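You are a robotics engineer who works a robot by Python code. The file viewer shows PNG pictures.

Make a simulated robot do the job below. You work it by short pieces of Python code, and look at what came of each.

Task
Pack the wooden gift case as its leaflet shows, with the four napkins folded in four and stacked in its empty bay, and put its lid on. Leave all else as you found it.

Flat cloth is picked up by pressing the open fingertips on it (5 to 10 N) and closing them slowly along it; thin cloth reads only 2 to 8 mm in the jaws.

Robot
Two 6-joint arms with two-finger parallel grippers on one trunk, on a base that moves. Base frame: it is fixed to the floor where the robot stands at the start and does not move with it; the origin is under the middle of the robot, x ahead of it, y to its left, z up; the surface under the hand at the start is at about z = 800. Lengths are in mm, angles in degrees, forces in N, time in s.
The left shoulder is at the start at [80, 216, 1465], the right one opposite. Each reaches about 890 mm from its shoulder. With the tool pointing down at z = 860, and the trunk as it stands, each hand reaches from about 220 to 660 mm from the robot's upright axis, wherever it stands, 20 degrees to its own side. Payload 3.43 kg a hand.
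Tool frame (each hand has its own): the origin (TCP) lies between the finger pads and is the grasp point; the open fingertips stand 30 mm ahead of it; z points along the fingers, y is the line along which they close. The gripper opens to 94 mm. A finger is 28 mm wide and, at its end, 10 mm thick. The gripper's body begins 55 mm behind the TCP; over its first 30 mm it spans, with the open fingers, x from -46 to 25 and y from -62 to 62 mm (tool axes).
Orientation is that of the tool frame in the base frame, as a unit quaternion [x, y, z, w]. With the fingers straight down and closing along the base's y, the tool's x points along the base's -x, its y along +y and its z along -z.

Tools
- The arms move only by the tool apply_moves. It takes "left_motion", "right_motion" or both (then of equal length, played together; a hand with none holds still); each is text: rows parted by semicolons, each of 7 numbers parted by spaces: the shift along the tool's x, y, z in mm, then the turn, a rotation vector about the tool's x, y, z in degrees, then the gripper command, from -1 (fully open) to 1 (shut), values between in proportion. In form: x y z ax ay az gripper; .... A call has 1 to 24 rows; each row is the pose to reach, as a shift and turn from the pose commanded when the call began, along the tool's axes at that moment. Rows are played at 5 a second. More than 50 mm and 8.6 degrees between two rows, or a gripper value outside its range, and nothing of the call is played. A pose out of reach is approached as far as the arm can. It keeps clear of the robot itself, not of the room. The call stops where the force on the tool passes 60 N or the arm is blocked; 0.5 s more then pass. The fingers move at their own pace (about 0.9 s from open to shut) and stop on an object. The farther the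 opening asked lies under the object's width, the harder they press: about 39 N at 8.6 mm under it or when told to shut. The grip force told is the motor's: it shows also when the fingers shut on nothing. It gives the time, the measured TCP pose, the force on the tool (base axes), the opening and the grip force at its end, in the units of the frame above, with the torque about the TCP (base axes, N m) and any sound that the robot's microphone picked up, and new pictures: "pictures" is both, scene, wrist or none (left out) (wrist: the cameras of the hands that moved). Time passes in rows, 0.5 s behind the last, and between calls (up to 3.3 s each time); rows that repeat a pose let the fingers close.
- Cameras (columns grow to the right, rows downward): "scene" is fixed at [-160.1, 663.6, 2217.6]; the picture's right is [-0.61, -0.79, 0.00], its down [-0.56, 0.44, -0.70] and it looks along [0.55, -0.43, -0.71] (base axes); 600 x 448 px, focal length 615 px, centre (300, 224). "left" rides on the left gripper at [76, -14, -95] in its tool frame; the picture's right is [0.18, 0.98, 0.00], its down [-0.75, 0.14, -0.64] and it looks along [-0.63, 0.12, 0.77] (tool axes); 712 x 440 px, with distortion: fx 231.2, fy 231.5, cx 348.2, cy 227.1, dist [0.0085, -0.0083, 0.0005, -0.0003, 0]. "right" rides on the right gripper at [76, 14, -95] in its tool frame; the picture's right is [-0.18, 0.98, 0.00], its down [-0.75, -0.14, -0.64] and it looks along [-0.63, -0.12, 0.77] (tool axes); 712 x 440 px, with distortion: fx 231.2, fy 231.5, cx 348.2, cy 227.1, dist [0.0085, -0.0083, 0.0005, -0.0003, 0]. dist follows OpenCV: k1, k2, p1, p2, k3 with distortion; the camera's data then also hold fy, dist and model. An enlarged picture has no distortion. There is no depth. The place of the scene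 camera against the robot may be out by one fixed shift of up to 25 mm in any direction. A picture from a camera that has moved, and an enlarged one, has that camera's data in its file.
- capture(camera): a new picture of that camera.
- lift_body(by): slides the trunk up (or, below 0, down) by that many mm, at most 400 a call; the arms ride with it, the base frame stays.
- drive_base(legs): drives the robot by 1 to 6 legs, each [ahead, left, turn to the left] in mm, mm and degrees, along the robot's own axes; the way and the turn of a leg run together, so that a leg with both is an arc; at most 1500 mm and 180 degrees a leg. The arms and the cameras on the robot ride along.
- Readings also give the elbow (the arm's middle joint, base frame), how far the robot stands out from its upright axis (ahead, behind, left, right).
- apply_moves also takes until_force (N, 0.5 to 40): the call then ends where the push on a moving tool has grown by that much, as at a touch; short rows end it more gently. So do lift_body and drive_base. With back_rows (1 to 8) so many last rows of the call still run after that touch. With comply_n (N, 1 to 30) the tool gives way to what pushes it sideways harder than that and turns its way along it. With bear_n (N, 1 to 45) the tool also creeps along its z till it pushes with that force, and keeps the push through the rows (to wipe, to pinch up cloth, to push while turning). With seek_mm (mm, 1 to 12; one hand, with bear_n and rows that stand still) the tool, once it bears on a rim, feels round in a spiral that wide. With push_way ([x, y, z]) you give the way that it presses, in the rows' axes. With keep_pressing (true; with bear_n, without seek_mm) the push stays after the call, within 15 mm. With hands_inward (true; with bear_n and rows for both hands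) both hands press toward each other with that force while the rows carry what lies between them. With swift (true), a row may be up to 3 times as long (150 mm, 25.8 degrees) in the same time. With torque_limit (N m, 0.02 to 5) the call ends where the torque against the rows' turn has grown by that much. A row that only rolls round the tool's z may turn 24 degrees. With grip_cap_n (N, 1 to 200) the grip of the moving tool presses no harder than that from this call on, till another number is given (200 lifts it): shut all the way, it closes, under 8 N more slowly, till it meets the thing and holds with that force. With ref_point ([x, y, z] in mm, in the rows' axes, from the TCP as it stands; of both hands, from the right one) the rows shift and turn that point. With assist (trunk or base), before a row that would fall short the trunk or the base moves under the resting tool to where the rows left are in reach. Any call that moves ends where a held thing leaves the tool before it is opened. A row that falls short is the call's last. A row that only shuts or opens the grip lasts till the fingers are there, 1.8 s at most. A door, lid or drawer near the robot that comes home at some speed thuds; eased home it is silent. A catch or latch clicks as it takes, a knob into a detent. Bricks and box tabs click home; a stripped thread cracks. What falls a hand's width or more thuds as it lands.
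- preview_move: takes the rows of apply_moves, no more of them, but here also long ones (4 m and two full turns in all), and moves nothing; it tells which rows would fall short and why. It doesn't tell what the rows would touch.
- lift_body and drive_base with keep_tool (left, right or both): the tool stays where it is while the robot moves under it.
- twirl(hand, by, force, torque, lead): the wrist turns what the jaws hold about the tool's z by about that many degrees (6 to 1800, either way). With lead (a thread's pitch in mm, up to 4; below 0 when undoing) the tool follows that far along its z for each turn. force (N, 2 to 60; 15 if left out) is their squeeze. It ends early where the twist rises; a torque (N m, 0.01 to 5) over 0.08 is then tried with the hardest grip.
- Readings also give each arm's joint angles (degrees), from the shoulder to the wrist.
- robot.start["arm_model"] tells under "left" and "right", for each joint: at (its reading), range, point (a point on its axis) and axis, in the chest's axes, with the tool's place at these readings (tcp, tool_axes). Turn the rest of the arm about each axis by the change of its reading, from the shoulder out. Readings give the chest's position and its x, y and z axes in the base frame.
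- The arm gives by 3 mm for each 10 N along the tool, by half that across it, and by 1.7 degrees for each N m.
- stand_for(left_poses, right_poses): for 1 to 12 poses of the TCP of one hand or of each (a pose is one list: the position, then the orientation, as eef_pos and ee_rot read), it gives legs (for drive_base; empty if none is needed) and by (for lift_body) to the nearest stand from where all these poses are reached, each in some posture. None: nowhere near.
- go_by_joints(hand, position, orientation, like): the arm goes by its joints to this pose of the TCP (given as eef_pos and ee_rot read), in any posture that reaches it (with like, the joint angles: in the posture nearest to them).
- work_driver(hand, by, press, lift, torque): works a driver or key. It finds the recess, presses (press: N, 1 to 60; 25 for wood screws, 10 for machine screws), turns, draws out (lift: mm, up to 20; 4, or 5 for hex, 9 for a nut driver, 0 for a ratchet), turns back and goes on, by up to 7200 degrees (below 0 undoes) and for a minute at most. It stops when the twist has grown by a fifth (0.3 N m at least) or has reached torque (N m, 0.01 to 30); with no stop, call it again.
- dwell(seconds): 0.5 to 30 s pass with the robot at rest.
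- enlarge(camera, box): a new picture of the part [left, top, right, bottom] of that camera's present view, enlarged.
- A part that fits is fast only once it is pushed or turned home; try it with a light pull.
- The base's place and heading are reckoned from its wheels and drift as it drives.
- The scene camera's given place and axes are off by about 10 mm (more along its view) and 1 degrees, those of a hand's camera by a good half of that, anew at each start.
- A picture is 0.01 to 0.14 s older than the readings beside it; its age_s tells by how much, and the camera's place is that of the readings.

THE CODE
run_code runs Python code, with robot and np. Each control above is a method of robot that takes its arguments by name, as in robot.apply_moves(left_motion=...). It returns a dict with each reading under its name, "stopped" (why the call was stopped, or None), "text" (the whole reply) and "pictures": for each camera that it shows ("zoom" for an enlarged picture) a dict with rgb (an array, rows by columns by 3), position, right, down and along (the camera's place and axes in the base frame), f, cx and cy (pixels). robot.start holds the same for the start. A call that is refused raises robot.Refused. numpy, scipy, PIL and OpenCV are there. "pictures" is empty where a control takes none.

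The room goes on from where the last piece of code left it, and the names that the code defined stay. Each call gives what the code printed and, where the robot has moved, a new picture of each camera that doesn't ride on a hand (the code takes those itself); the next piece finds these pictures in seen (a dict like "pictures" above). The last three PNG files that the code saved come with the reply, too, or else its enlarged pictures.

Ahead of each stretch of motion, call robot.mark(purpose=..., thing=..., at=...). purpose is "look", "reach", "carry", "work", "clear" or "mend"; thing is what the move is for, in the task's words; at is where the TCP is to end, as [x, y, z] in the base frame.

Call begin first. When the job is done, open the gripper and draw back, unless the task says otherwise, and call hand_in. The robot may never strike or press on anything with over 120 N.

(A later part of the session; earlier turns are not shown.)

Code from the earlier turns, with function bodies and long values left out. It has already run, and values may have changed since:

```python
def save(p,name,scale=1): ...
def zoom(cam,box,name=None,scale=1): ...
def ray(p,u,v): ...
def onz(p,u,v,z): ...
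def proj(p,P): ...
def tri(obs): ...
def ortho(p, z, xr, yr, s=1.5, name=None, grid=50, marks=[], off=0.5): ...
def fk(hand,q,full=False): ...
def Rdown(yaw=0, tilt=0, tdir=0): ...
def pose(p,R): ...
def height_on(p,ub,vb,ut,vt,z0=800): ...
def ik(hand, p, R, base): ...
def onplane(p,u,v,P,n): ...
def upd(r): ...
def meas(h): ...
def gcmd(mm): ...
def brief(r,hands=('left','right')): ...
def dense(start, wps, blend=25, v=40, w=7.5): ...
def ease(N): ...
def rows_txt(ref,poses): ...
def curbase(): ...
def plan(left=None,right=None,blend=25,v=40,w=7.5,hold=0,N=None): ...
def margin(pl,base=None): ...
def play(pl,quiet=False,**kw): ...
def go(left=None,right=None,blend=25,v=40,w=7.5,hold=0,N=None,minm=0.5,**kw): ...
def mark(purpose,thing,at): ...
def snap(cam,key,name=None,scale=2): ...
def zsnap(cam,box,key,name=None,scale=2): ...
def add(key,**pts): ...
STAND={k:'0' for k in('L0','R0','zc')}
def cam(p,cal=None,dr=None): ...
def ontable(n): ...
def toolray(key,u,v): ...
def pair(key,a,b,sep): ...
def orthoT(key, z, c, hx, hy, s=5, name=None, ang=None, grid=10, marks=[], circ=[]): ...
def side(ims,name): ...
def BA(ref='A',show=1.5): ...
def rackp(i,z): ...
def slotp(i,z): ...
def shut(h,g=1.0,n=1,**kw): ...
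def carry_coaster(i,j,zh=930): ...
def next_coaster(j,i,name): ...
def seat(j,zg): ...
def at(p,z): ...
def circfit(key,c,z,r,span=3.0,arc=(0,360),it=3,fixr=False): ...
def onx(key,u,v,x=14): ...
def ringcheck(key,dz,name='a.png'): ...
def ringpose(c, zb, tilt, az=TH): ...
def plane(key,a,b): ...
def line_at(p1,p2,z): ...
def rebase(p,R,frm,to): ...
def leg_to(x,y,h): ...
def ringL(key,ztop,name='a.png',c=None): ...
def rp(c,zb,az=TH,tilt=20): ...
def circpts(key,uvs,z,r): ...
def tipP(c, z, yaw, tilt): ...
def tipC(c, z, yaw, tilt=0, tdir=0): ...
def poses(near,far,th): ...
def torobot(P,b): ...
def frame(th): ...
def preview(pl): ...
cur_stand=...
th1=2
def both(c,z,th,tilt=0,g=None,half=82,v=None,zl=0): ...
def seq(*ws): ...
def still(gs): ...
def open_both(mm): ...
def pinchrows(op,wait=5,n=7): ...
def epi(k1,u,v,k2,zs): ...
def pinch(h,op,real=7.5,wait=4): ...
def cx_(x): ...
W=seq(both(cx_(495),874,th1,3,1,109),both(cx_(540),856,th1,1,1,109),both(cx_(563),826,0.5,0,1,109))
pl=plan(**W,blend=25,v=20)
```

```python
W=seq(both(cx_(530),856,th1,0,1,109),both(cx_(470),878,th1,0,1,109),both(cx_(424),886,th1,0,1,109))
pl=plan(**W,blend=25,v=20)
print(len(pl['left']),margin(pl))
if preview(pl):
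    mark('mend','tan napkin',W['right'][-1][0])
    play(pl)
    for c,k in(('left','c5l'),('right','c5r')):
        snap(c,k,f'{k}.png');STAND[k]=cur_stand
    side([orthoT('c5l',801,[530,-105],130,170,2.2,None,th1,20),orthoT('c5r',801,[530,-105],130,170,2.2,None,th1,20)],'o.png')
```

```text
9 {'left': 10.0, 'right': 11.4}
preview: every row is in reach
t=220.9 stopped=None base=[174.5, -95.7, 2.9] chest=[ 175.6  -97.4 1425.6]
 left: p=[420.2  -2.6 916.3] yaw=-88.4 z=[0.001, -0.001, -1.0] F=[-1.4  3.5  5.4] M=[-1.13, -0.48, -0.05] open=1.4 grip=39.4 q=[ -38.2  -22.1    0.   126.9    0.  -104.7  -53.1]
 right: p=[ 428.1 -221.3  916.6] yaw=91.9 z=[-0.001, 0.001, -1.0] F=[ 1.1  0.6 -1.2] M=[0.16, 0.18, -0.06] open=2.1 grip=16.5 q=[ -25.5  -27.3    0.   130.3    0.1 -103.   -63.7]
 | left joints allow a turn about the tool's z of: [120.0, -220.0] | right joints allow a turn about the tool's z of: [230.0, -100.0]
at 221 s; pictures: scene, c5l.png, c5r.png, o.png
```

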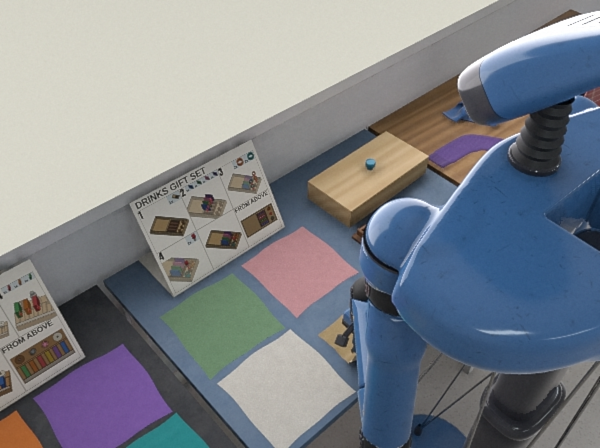

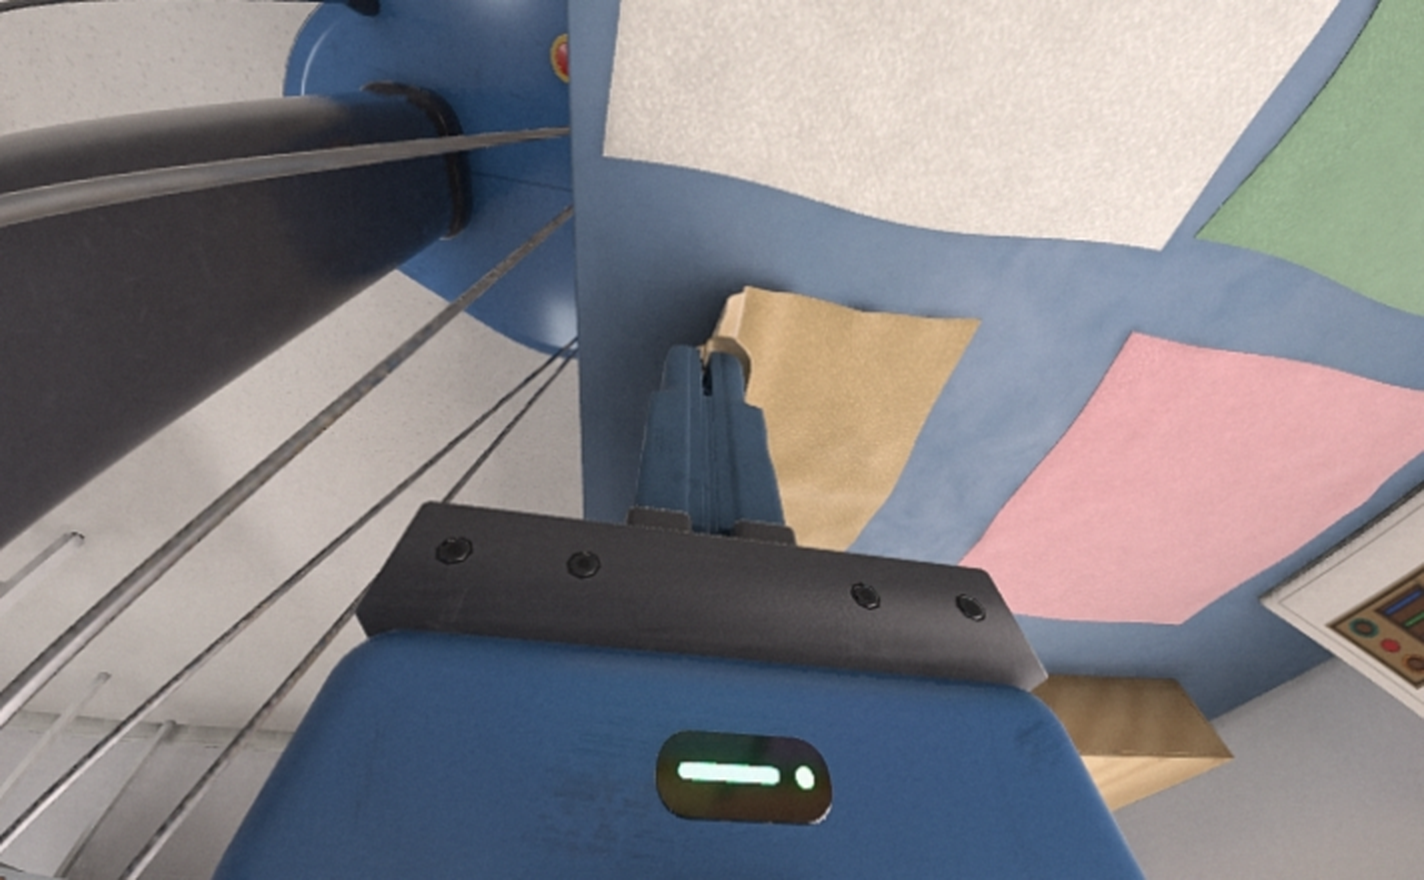

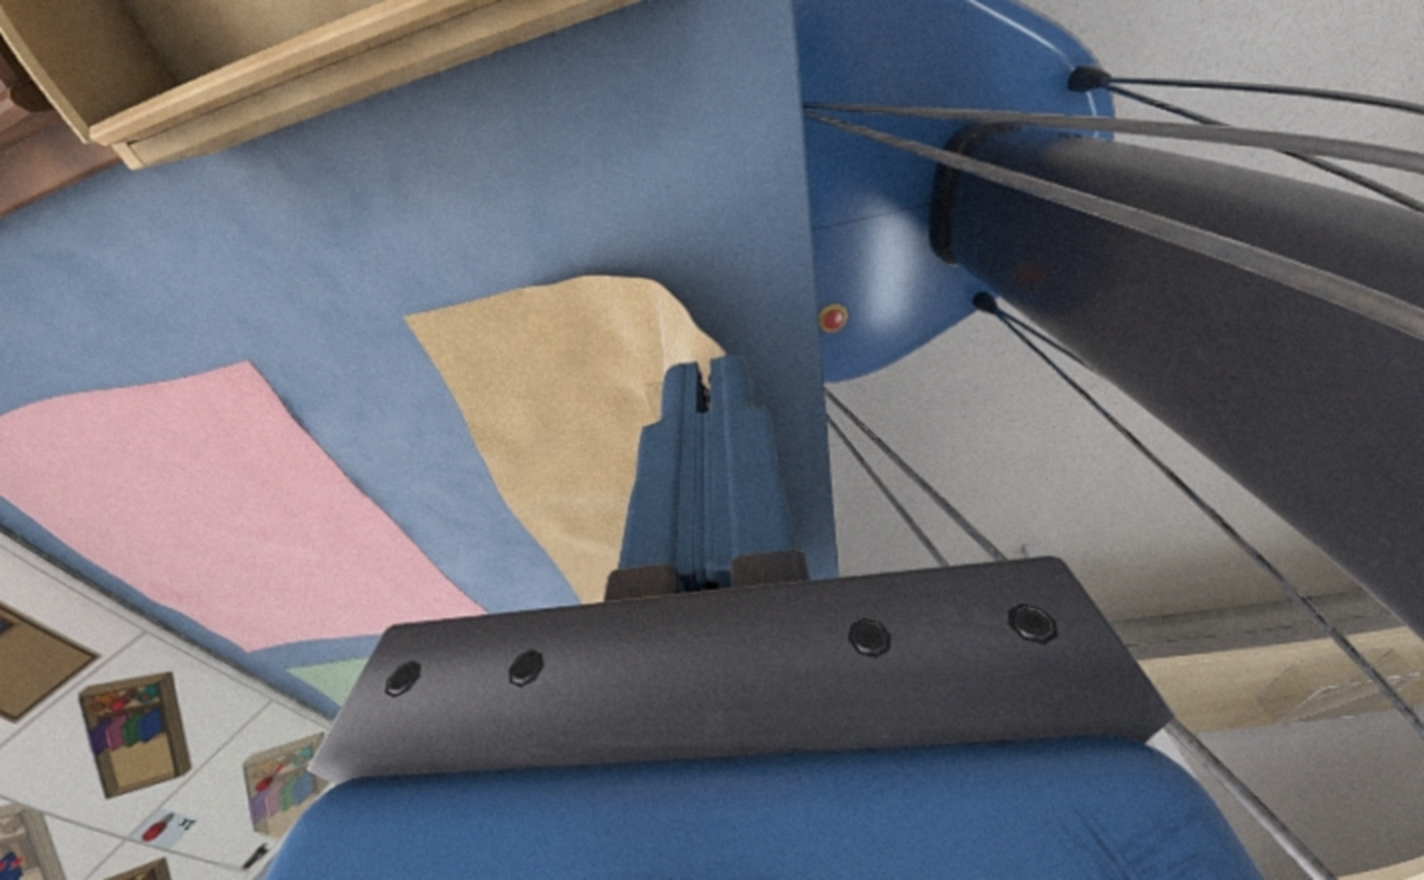

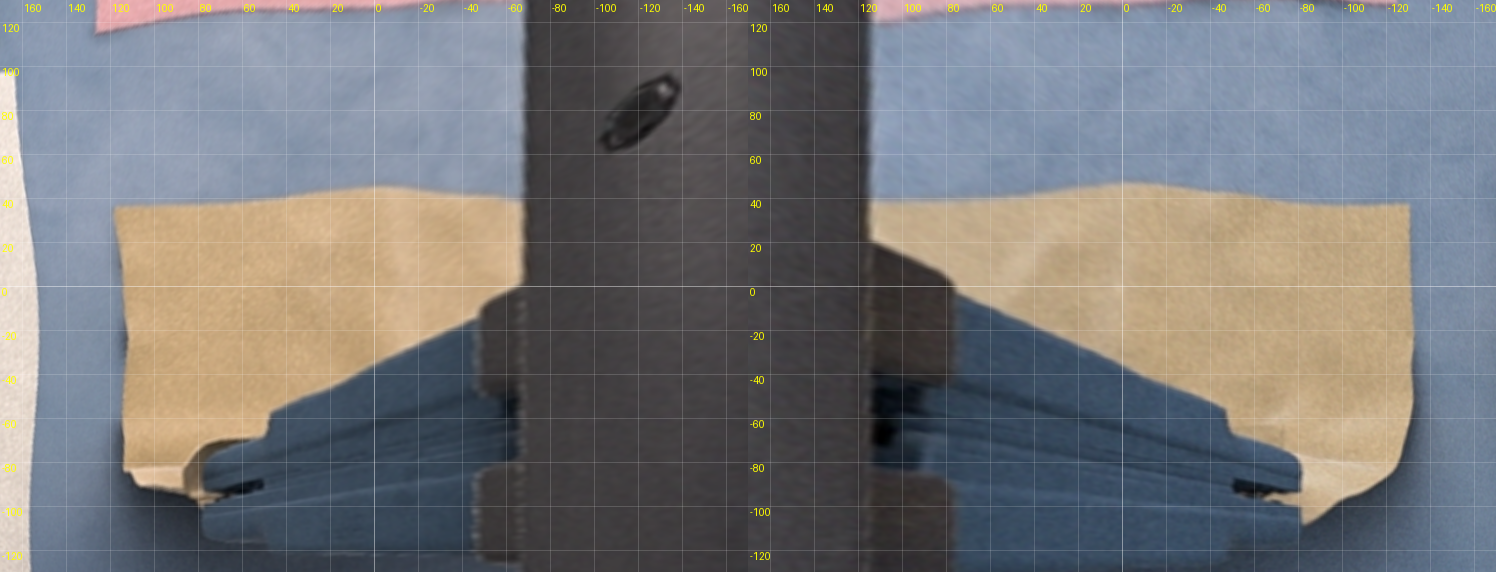

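```python
def cx_(x): return [x,-107+(x-615)*np.tan(np.radians(th1))]
print(meas('left')[0].round(1),meas('right')[0].round(1))
W=seq(both(cx_(432),866,th1,0,1,109),both(cx_(480),853,th1,0,1,109),both(cx_(511),818,th1,0,1,109))
pl=plan(**W,blend=20,v=20)
print(len(pl['left']),margin(pl))
mark('work','tan napkin',W['right'][-1][0])
play(pl)
for c,k in(('left','c6l'),('right','c6r')):
    snap(c,k);STAND[k]=cur_stand
zsnap('right',[250,110,470,290],'c6rz','a.png',2);zsnap('left',[240,120,460,290],'c6lz','b.png',2)
side([orthoT('c6l',801,[510,-110],110,170,2.2,None,th1,20),orthoT('c6r',801,[510,-110],110,170,2.2,None,th1,20)],'o.png')
```

```text
[420.2  -2.6 916.3] [ 428.1 -221.3  916.6]
7 {'left': 11.8, 'right': 13.6}
t=222.9 stopped=None base=[174.5, -95.7, 2.9] chest=[ 175.6  -97.4 1425.6]
 left: p=[507.3  -1.8 847.7] yaw=-87.9 z=[-0.007, 0.004, -1.0] F=[-2.4  3.3  5.2] M=[-1.11, -0.57, -0.18] open=1.4 grip=39.3 q=[-28.1 -10.2   0.  105.2   0.  -95.3 -62.6]
 right: p=[ 514.9 -219.2  848.1] yaw=91.9 z=[0.0, -0.006, -1.0] F=[-1.   0.4 -1.2] M=[-0.14, 0.02, 0.12] open=2.1 grip=16.4 q=[-17.2 -14.5   0.  108.9  -0.3 -94.5 -72. ]
 | left joints allow a turn about the tool's z of: [110.0, -230.0] | right joints allow a turn about the tool's z of: [240.0, -100.0]
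at 223 s; pictures: scene, a.png, b.png, o.png
```

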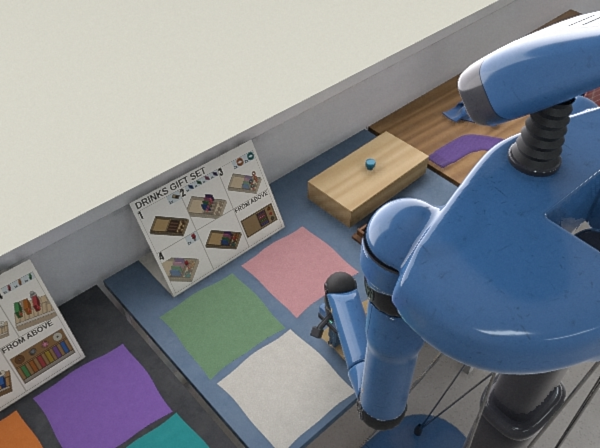

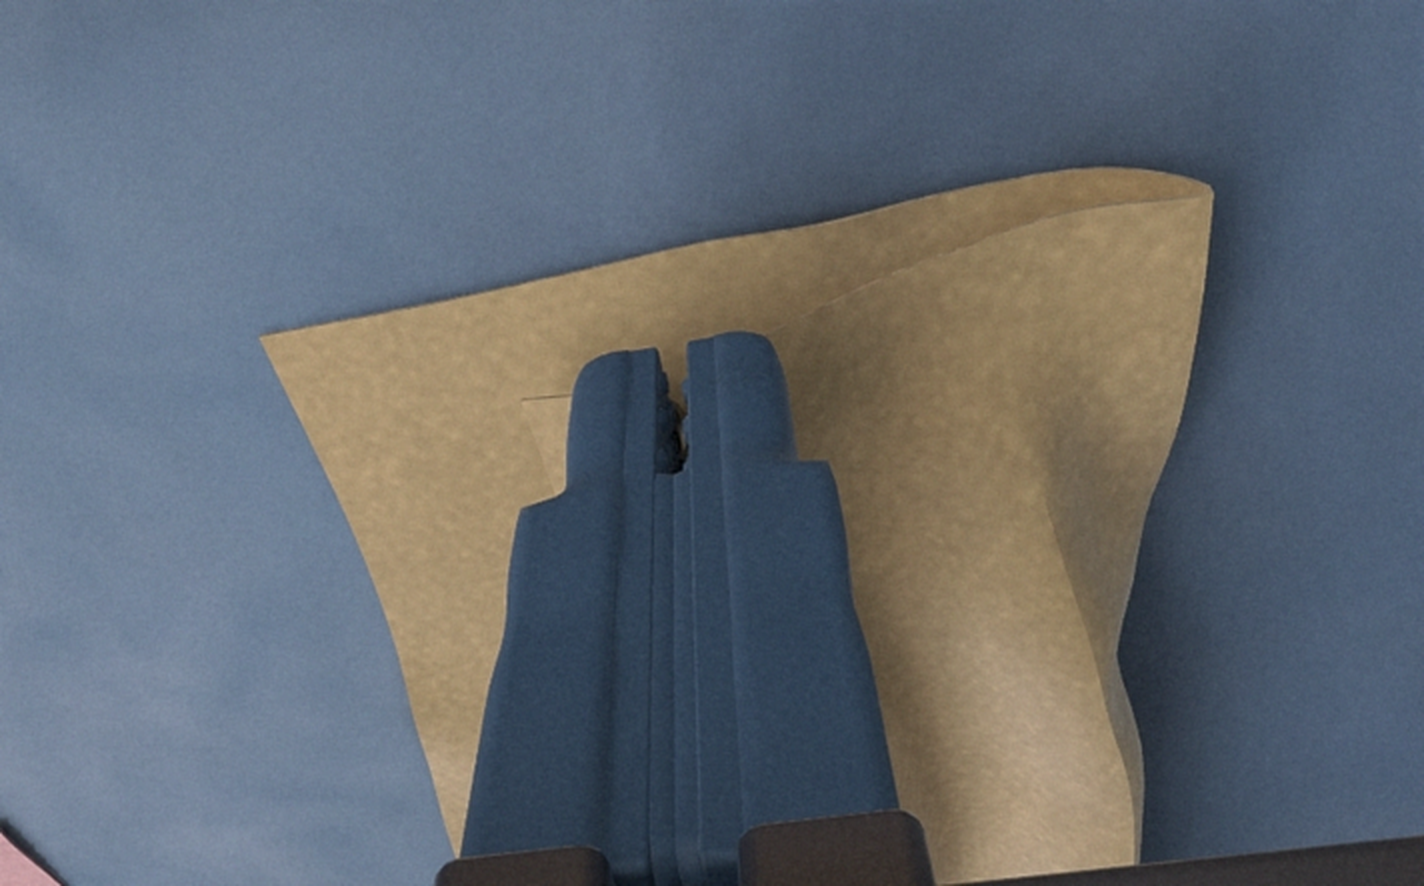

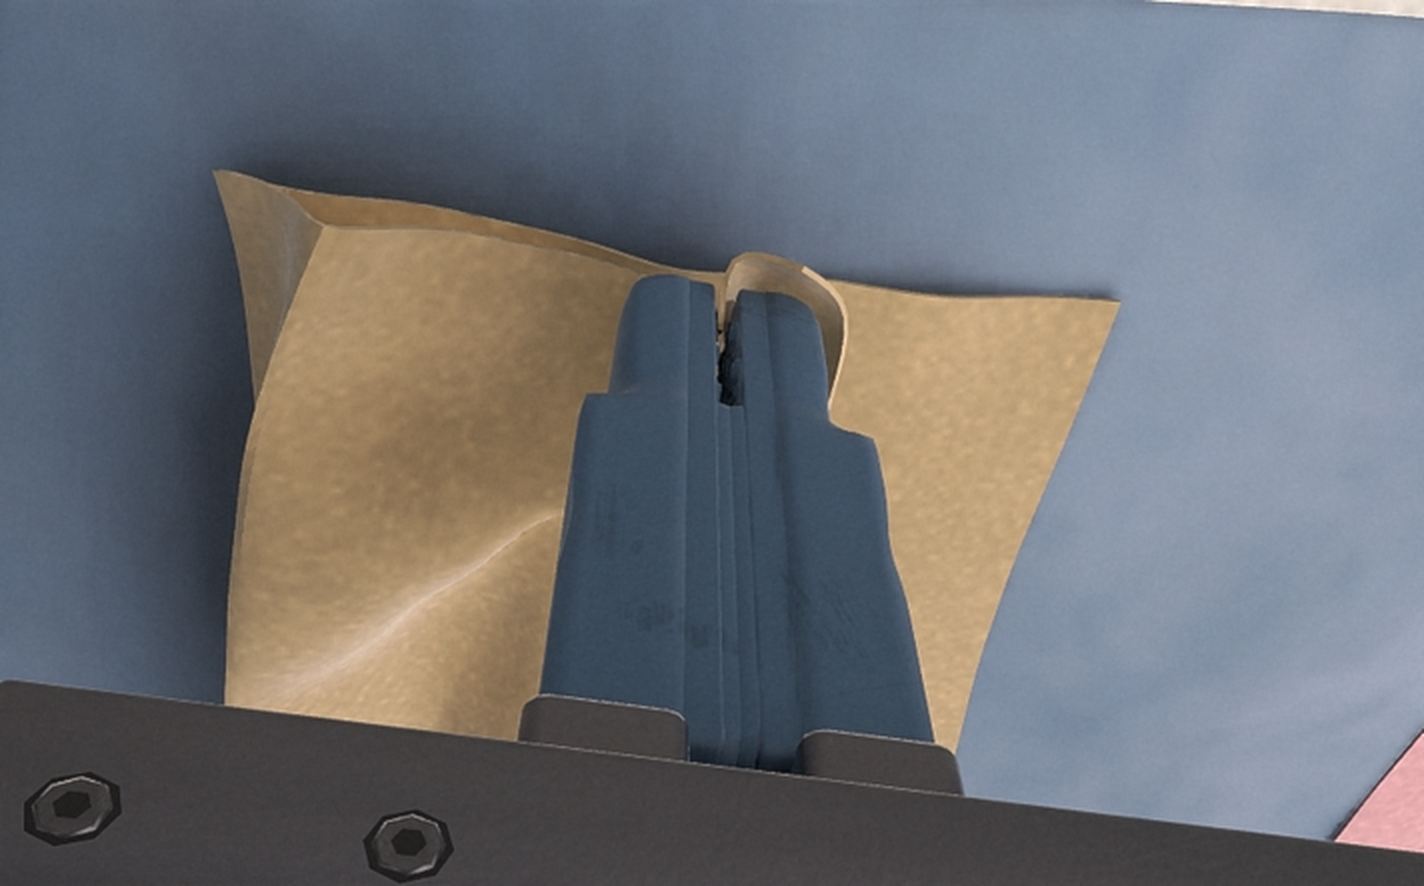

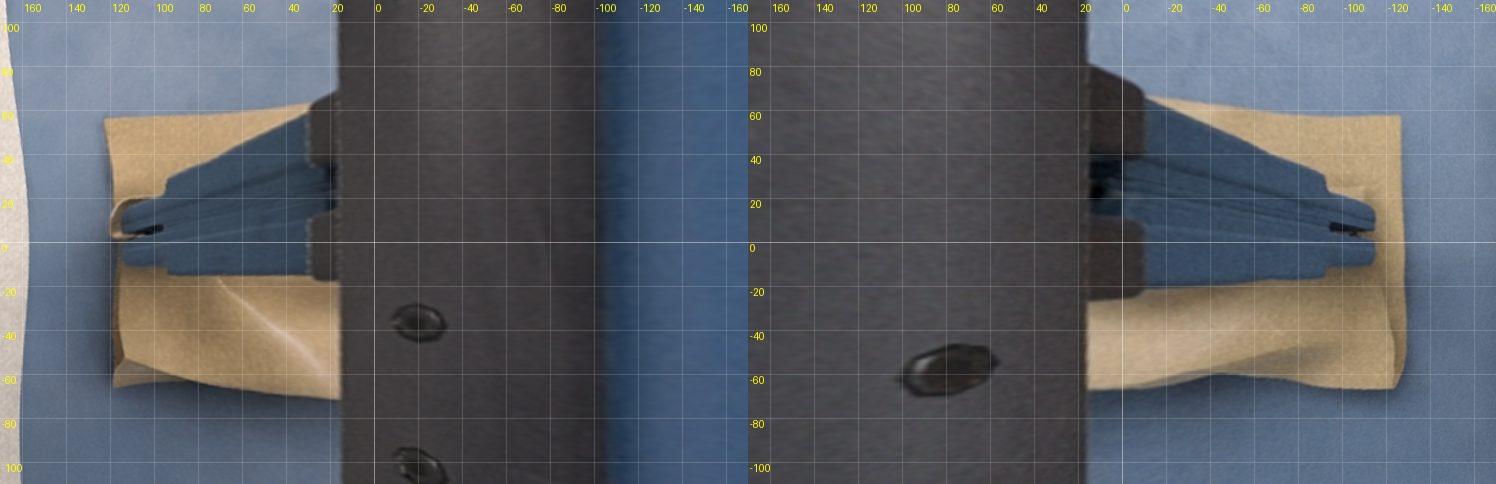

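```python
def cx_(x): return [x,-110+(x-615)*np.tan(np.radians(th1))]
W=seq(both(cx_(519),801.0,th1,0,1,109))
mark('work','tan napkin',W['right'][-1][0])
pl=plan(**W,v=12,hold=1)
for op in (13,21,29,38):
    b=both(cx_(519+op/2),801.0,th1,0,gcmd(op),109)
    for h in pl: pl[h].append(b[h])
play(pl)
for c,k in(('left','c7l'),('right','c7r')):
    snap(c,k);STAND[k]=cur_stand
zsnap('right',[250,110,470,290],'c7rz','a.png',2);zsnap('left',[240,120,460,290],'c7lz','b.png',2)
side([orthoT('c7l',801,[510,-110],110,170,2.2,None,th1,20),orthoT('c7r',801,[510,-110],110,170,2.2,None,th1,20)],'o.png')
```

```text
t=225.2 stopped=None base=[174.5, -95.7, 2.9] chest=[ 174.7  -97.4 1425.6]
 left: p=[533.6  -3.6 831.8] yaw=-88.1 z=[-0.001, -0.004, -1.0] F=[-2.5  3.8  9.9] M=[-1.18, -0.29, -0.1] open=37.5 grip=0.1 q=[-26.1  -6.4   0.   98.6   0.3 -92.2 -64.7]
 right: p=[ 541.3 -221.5  831.9] yaw=92.3 z=[-0.001, 0.001, -1.0] F=[-1.4  0.5  2.5] M=[-0.14, -0.01, -0.07] open=37.3 grip=0.0 q=[-14.6 -10.4   0.  102.5   0.1 -92.1 -74.9]
 | left joints allow a turn about the tool's z of: [100.0, -230.0] | right joints allow a turn about the tool's z of: [240.0, -90.0]
at 225 s; pictures: scene, a.png, b.png, o.png
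```

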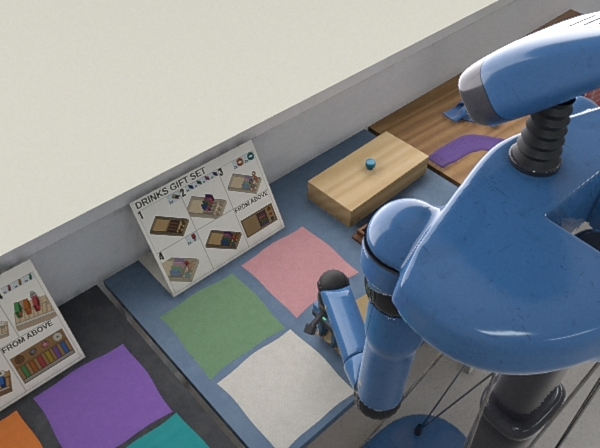

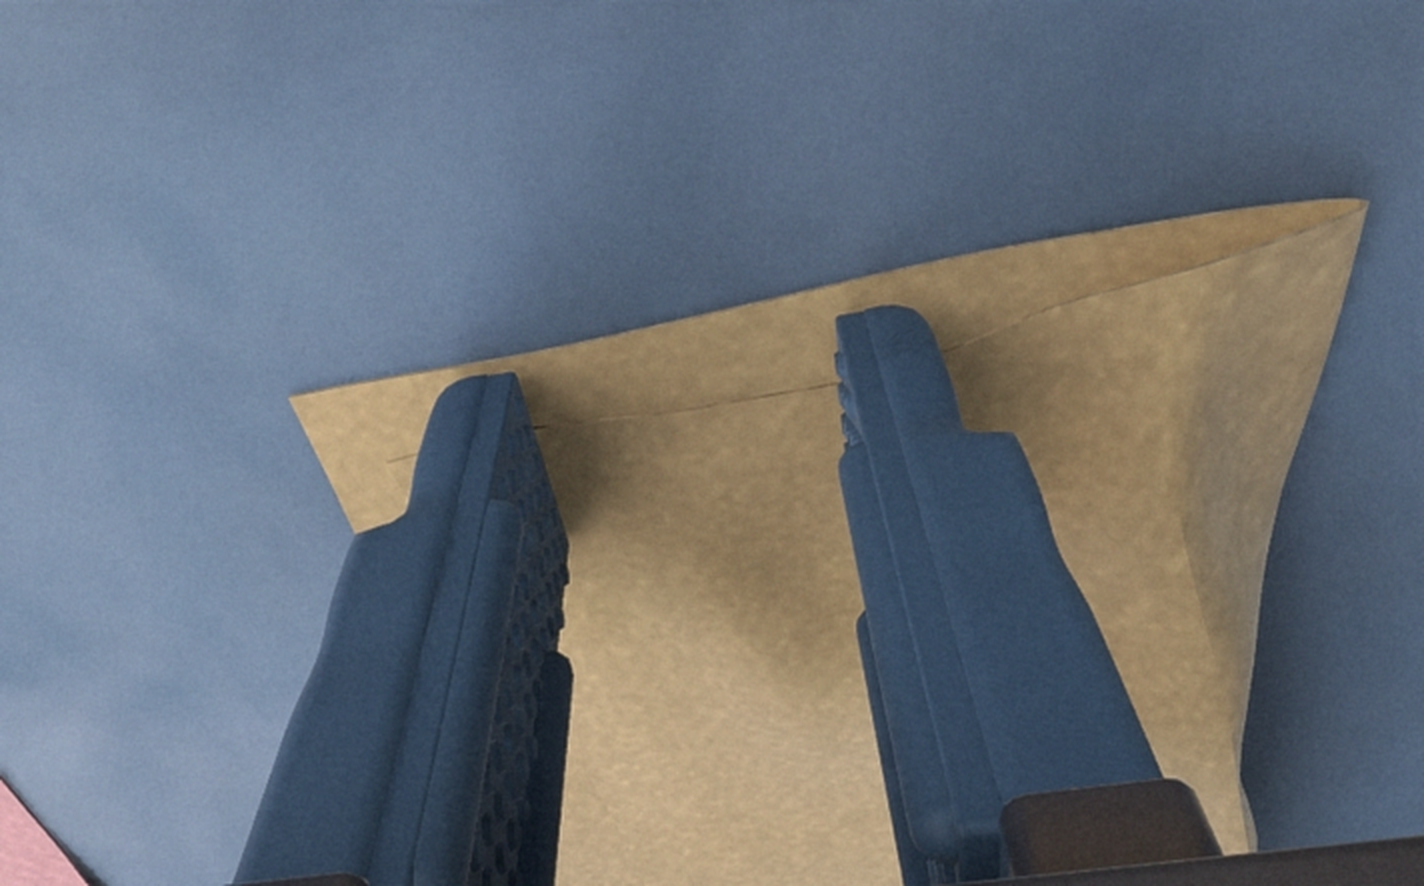

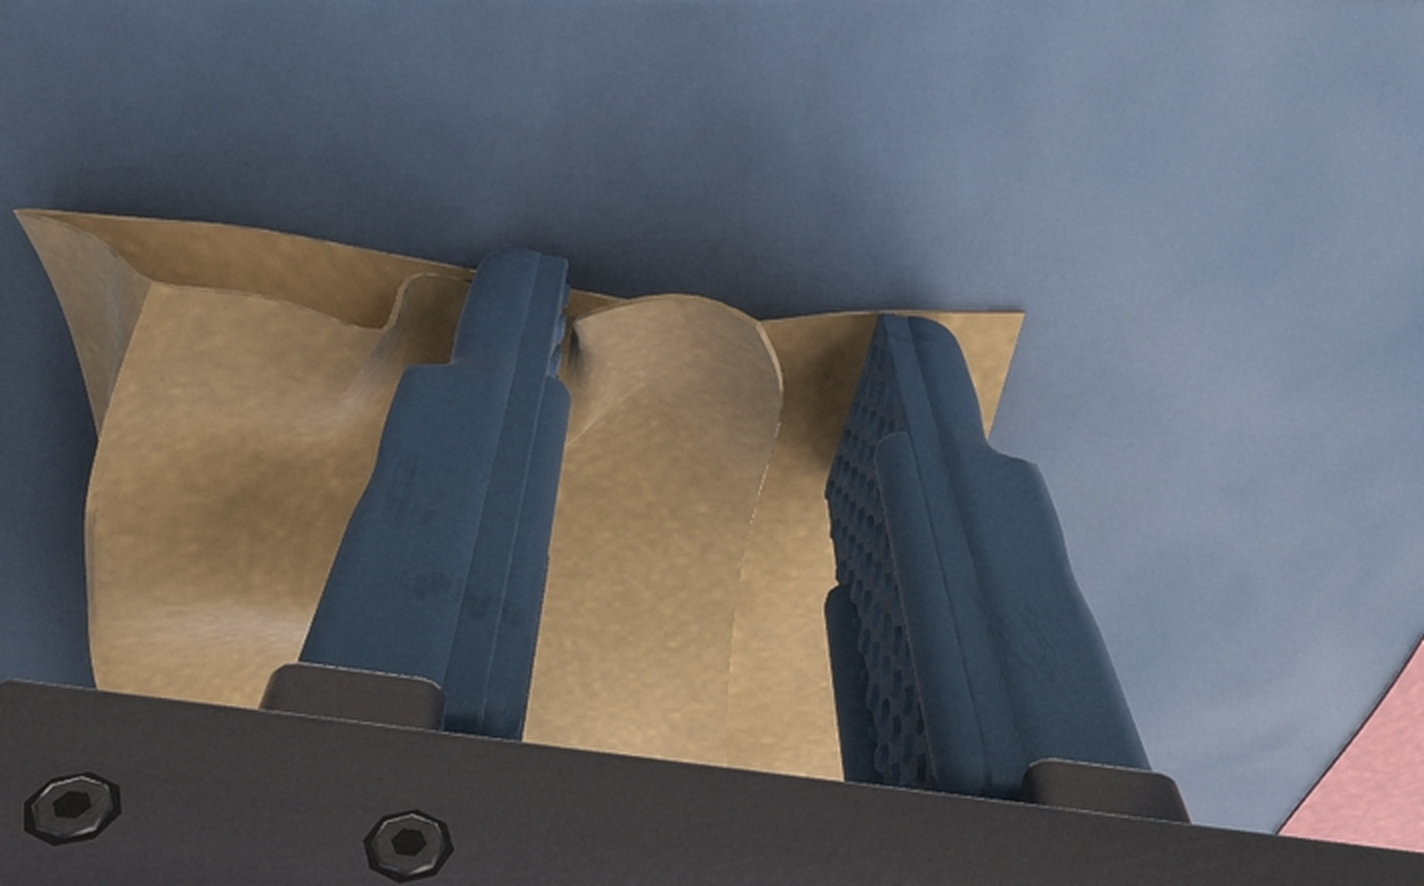

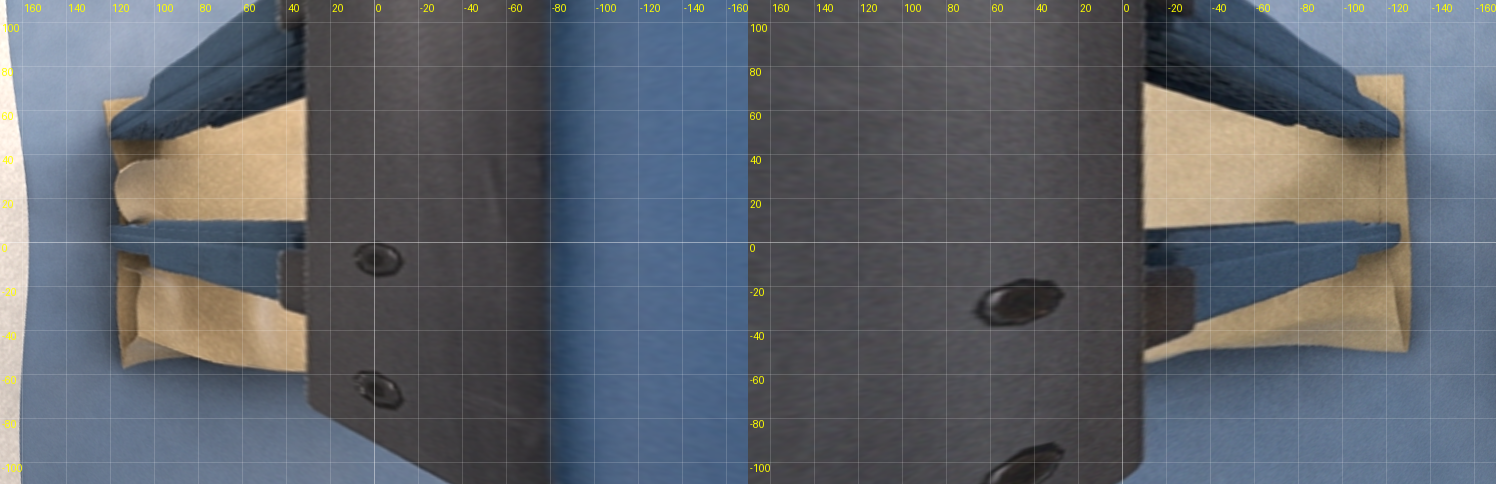

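```python
cS=np.array([520,-111,0.])
L=[(*tipC([537,-3,0],825,th1-90),gcmd(38)),(*tipC([525,20,0],875,th1-90),gcmd(38))]
Rr=[(*tipC([541,-221,0],825,th1+90),gcmd(38)),(*tipC([530,-200,0],875,th1+65),gcmd(44))]
mark('clear','tan napkin',Rr[-1][0])
go(left=L,right=Rr,blend=15,v=30)
for c,k in(('left','c8l'),('right','c8r')):
    snap(c,k,k+'.png');STAND[k]=cur_stand
side([orthoT('c8l',802,[520,-111],100,170,2.2,None,th1,20),orthoT('c8r',802,[520,-111],100,170,2.2,None,th1,20)],'o.png')
```

```text
t=226.8 stopped=None base=[174.5, -95.7, 2.9] chest=[ 175.4  -97.3 1425.6]
 left: p=[524.7  20.8 904.3] yaw=-88.1 z=[0.0, -0.006, -1.0] F=[-1.4  4.8  5.7] M=[-1.06, -0.55, -0.17] open=37.5 grip=0.0 q=[ -22.5   -8.8    0.   114.     0.3 -105.1  -68.2]
 right: p=[ 529.7 -199.6  904.3] yaw=66.7 z=[0.002, 0.004, -1.0] F=[-0.8  0.3 -1. ] M=[0.1, -0.14, -0.16] open=43.7 grip=0.0 q=[ -19.5  -10.8    0.   115.8    0.2 -104.9  -44.4]
 | left joints allow a turn about the tool's z of: [100.0, -240.0] | right joints allow a turn about the tool's z of: [210.0, -120.0]
at 227 s; pictures: scene, c8l.png, c8r.png, o.png
```

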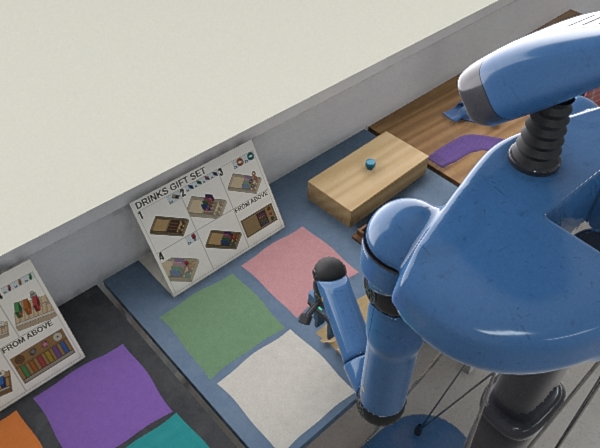

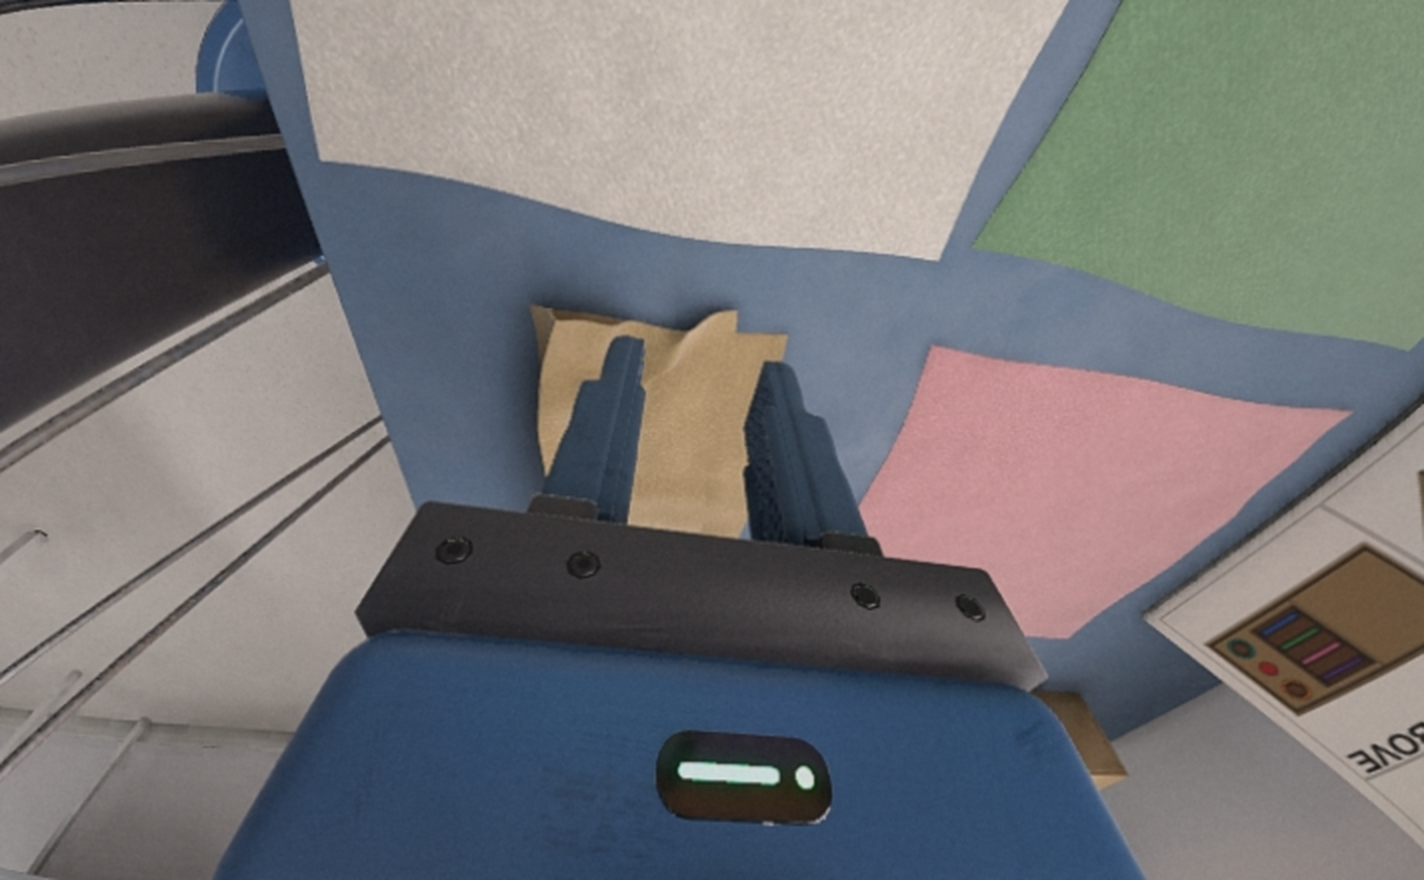

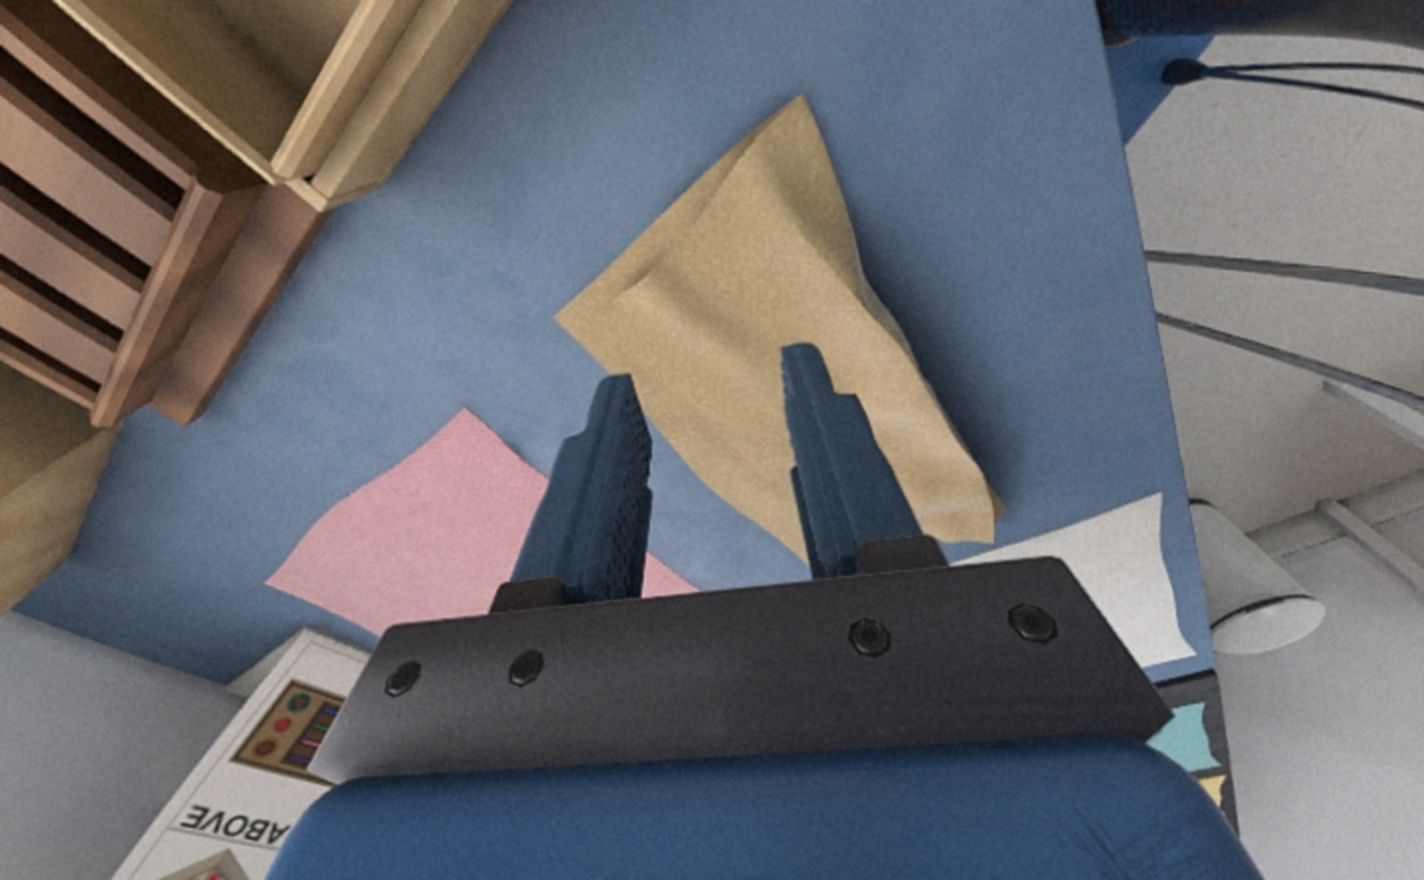

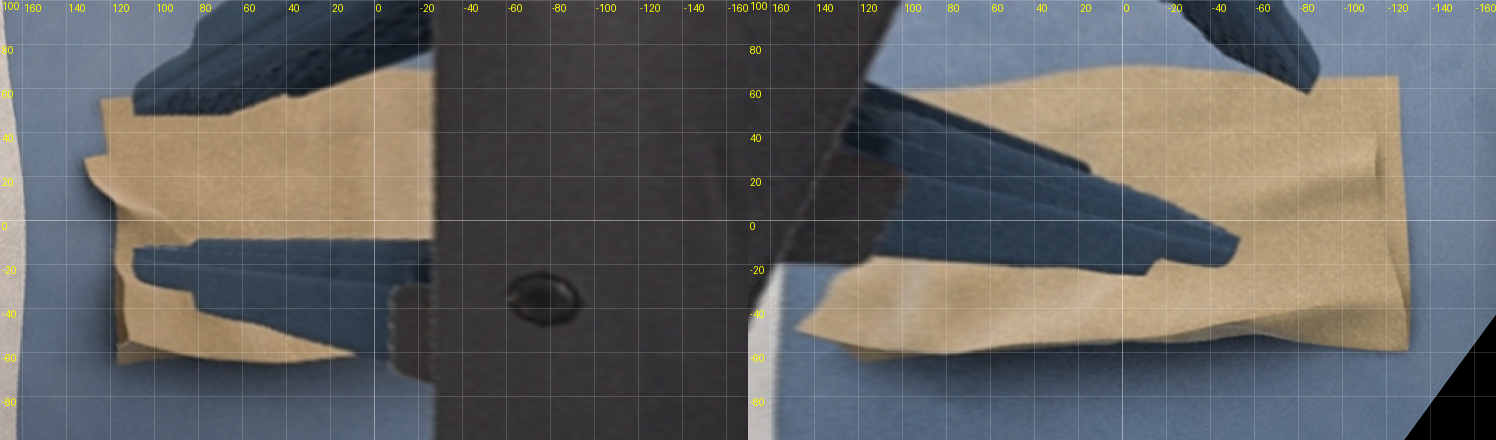

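```python
zsnap('right',[260,30,530,300],'c8rz','a.png',2);zsnap('left',[240,130,420,290],'c8lz','b.png',2)
STAND['c8rz']=STAND['c8lz']=cur_stand
zsnap('scene',[300,290,380,360],'c8sz','c.png',2)
```

```text
at 227 s; pictures: a.png, b.png, c.png
```

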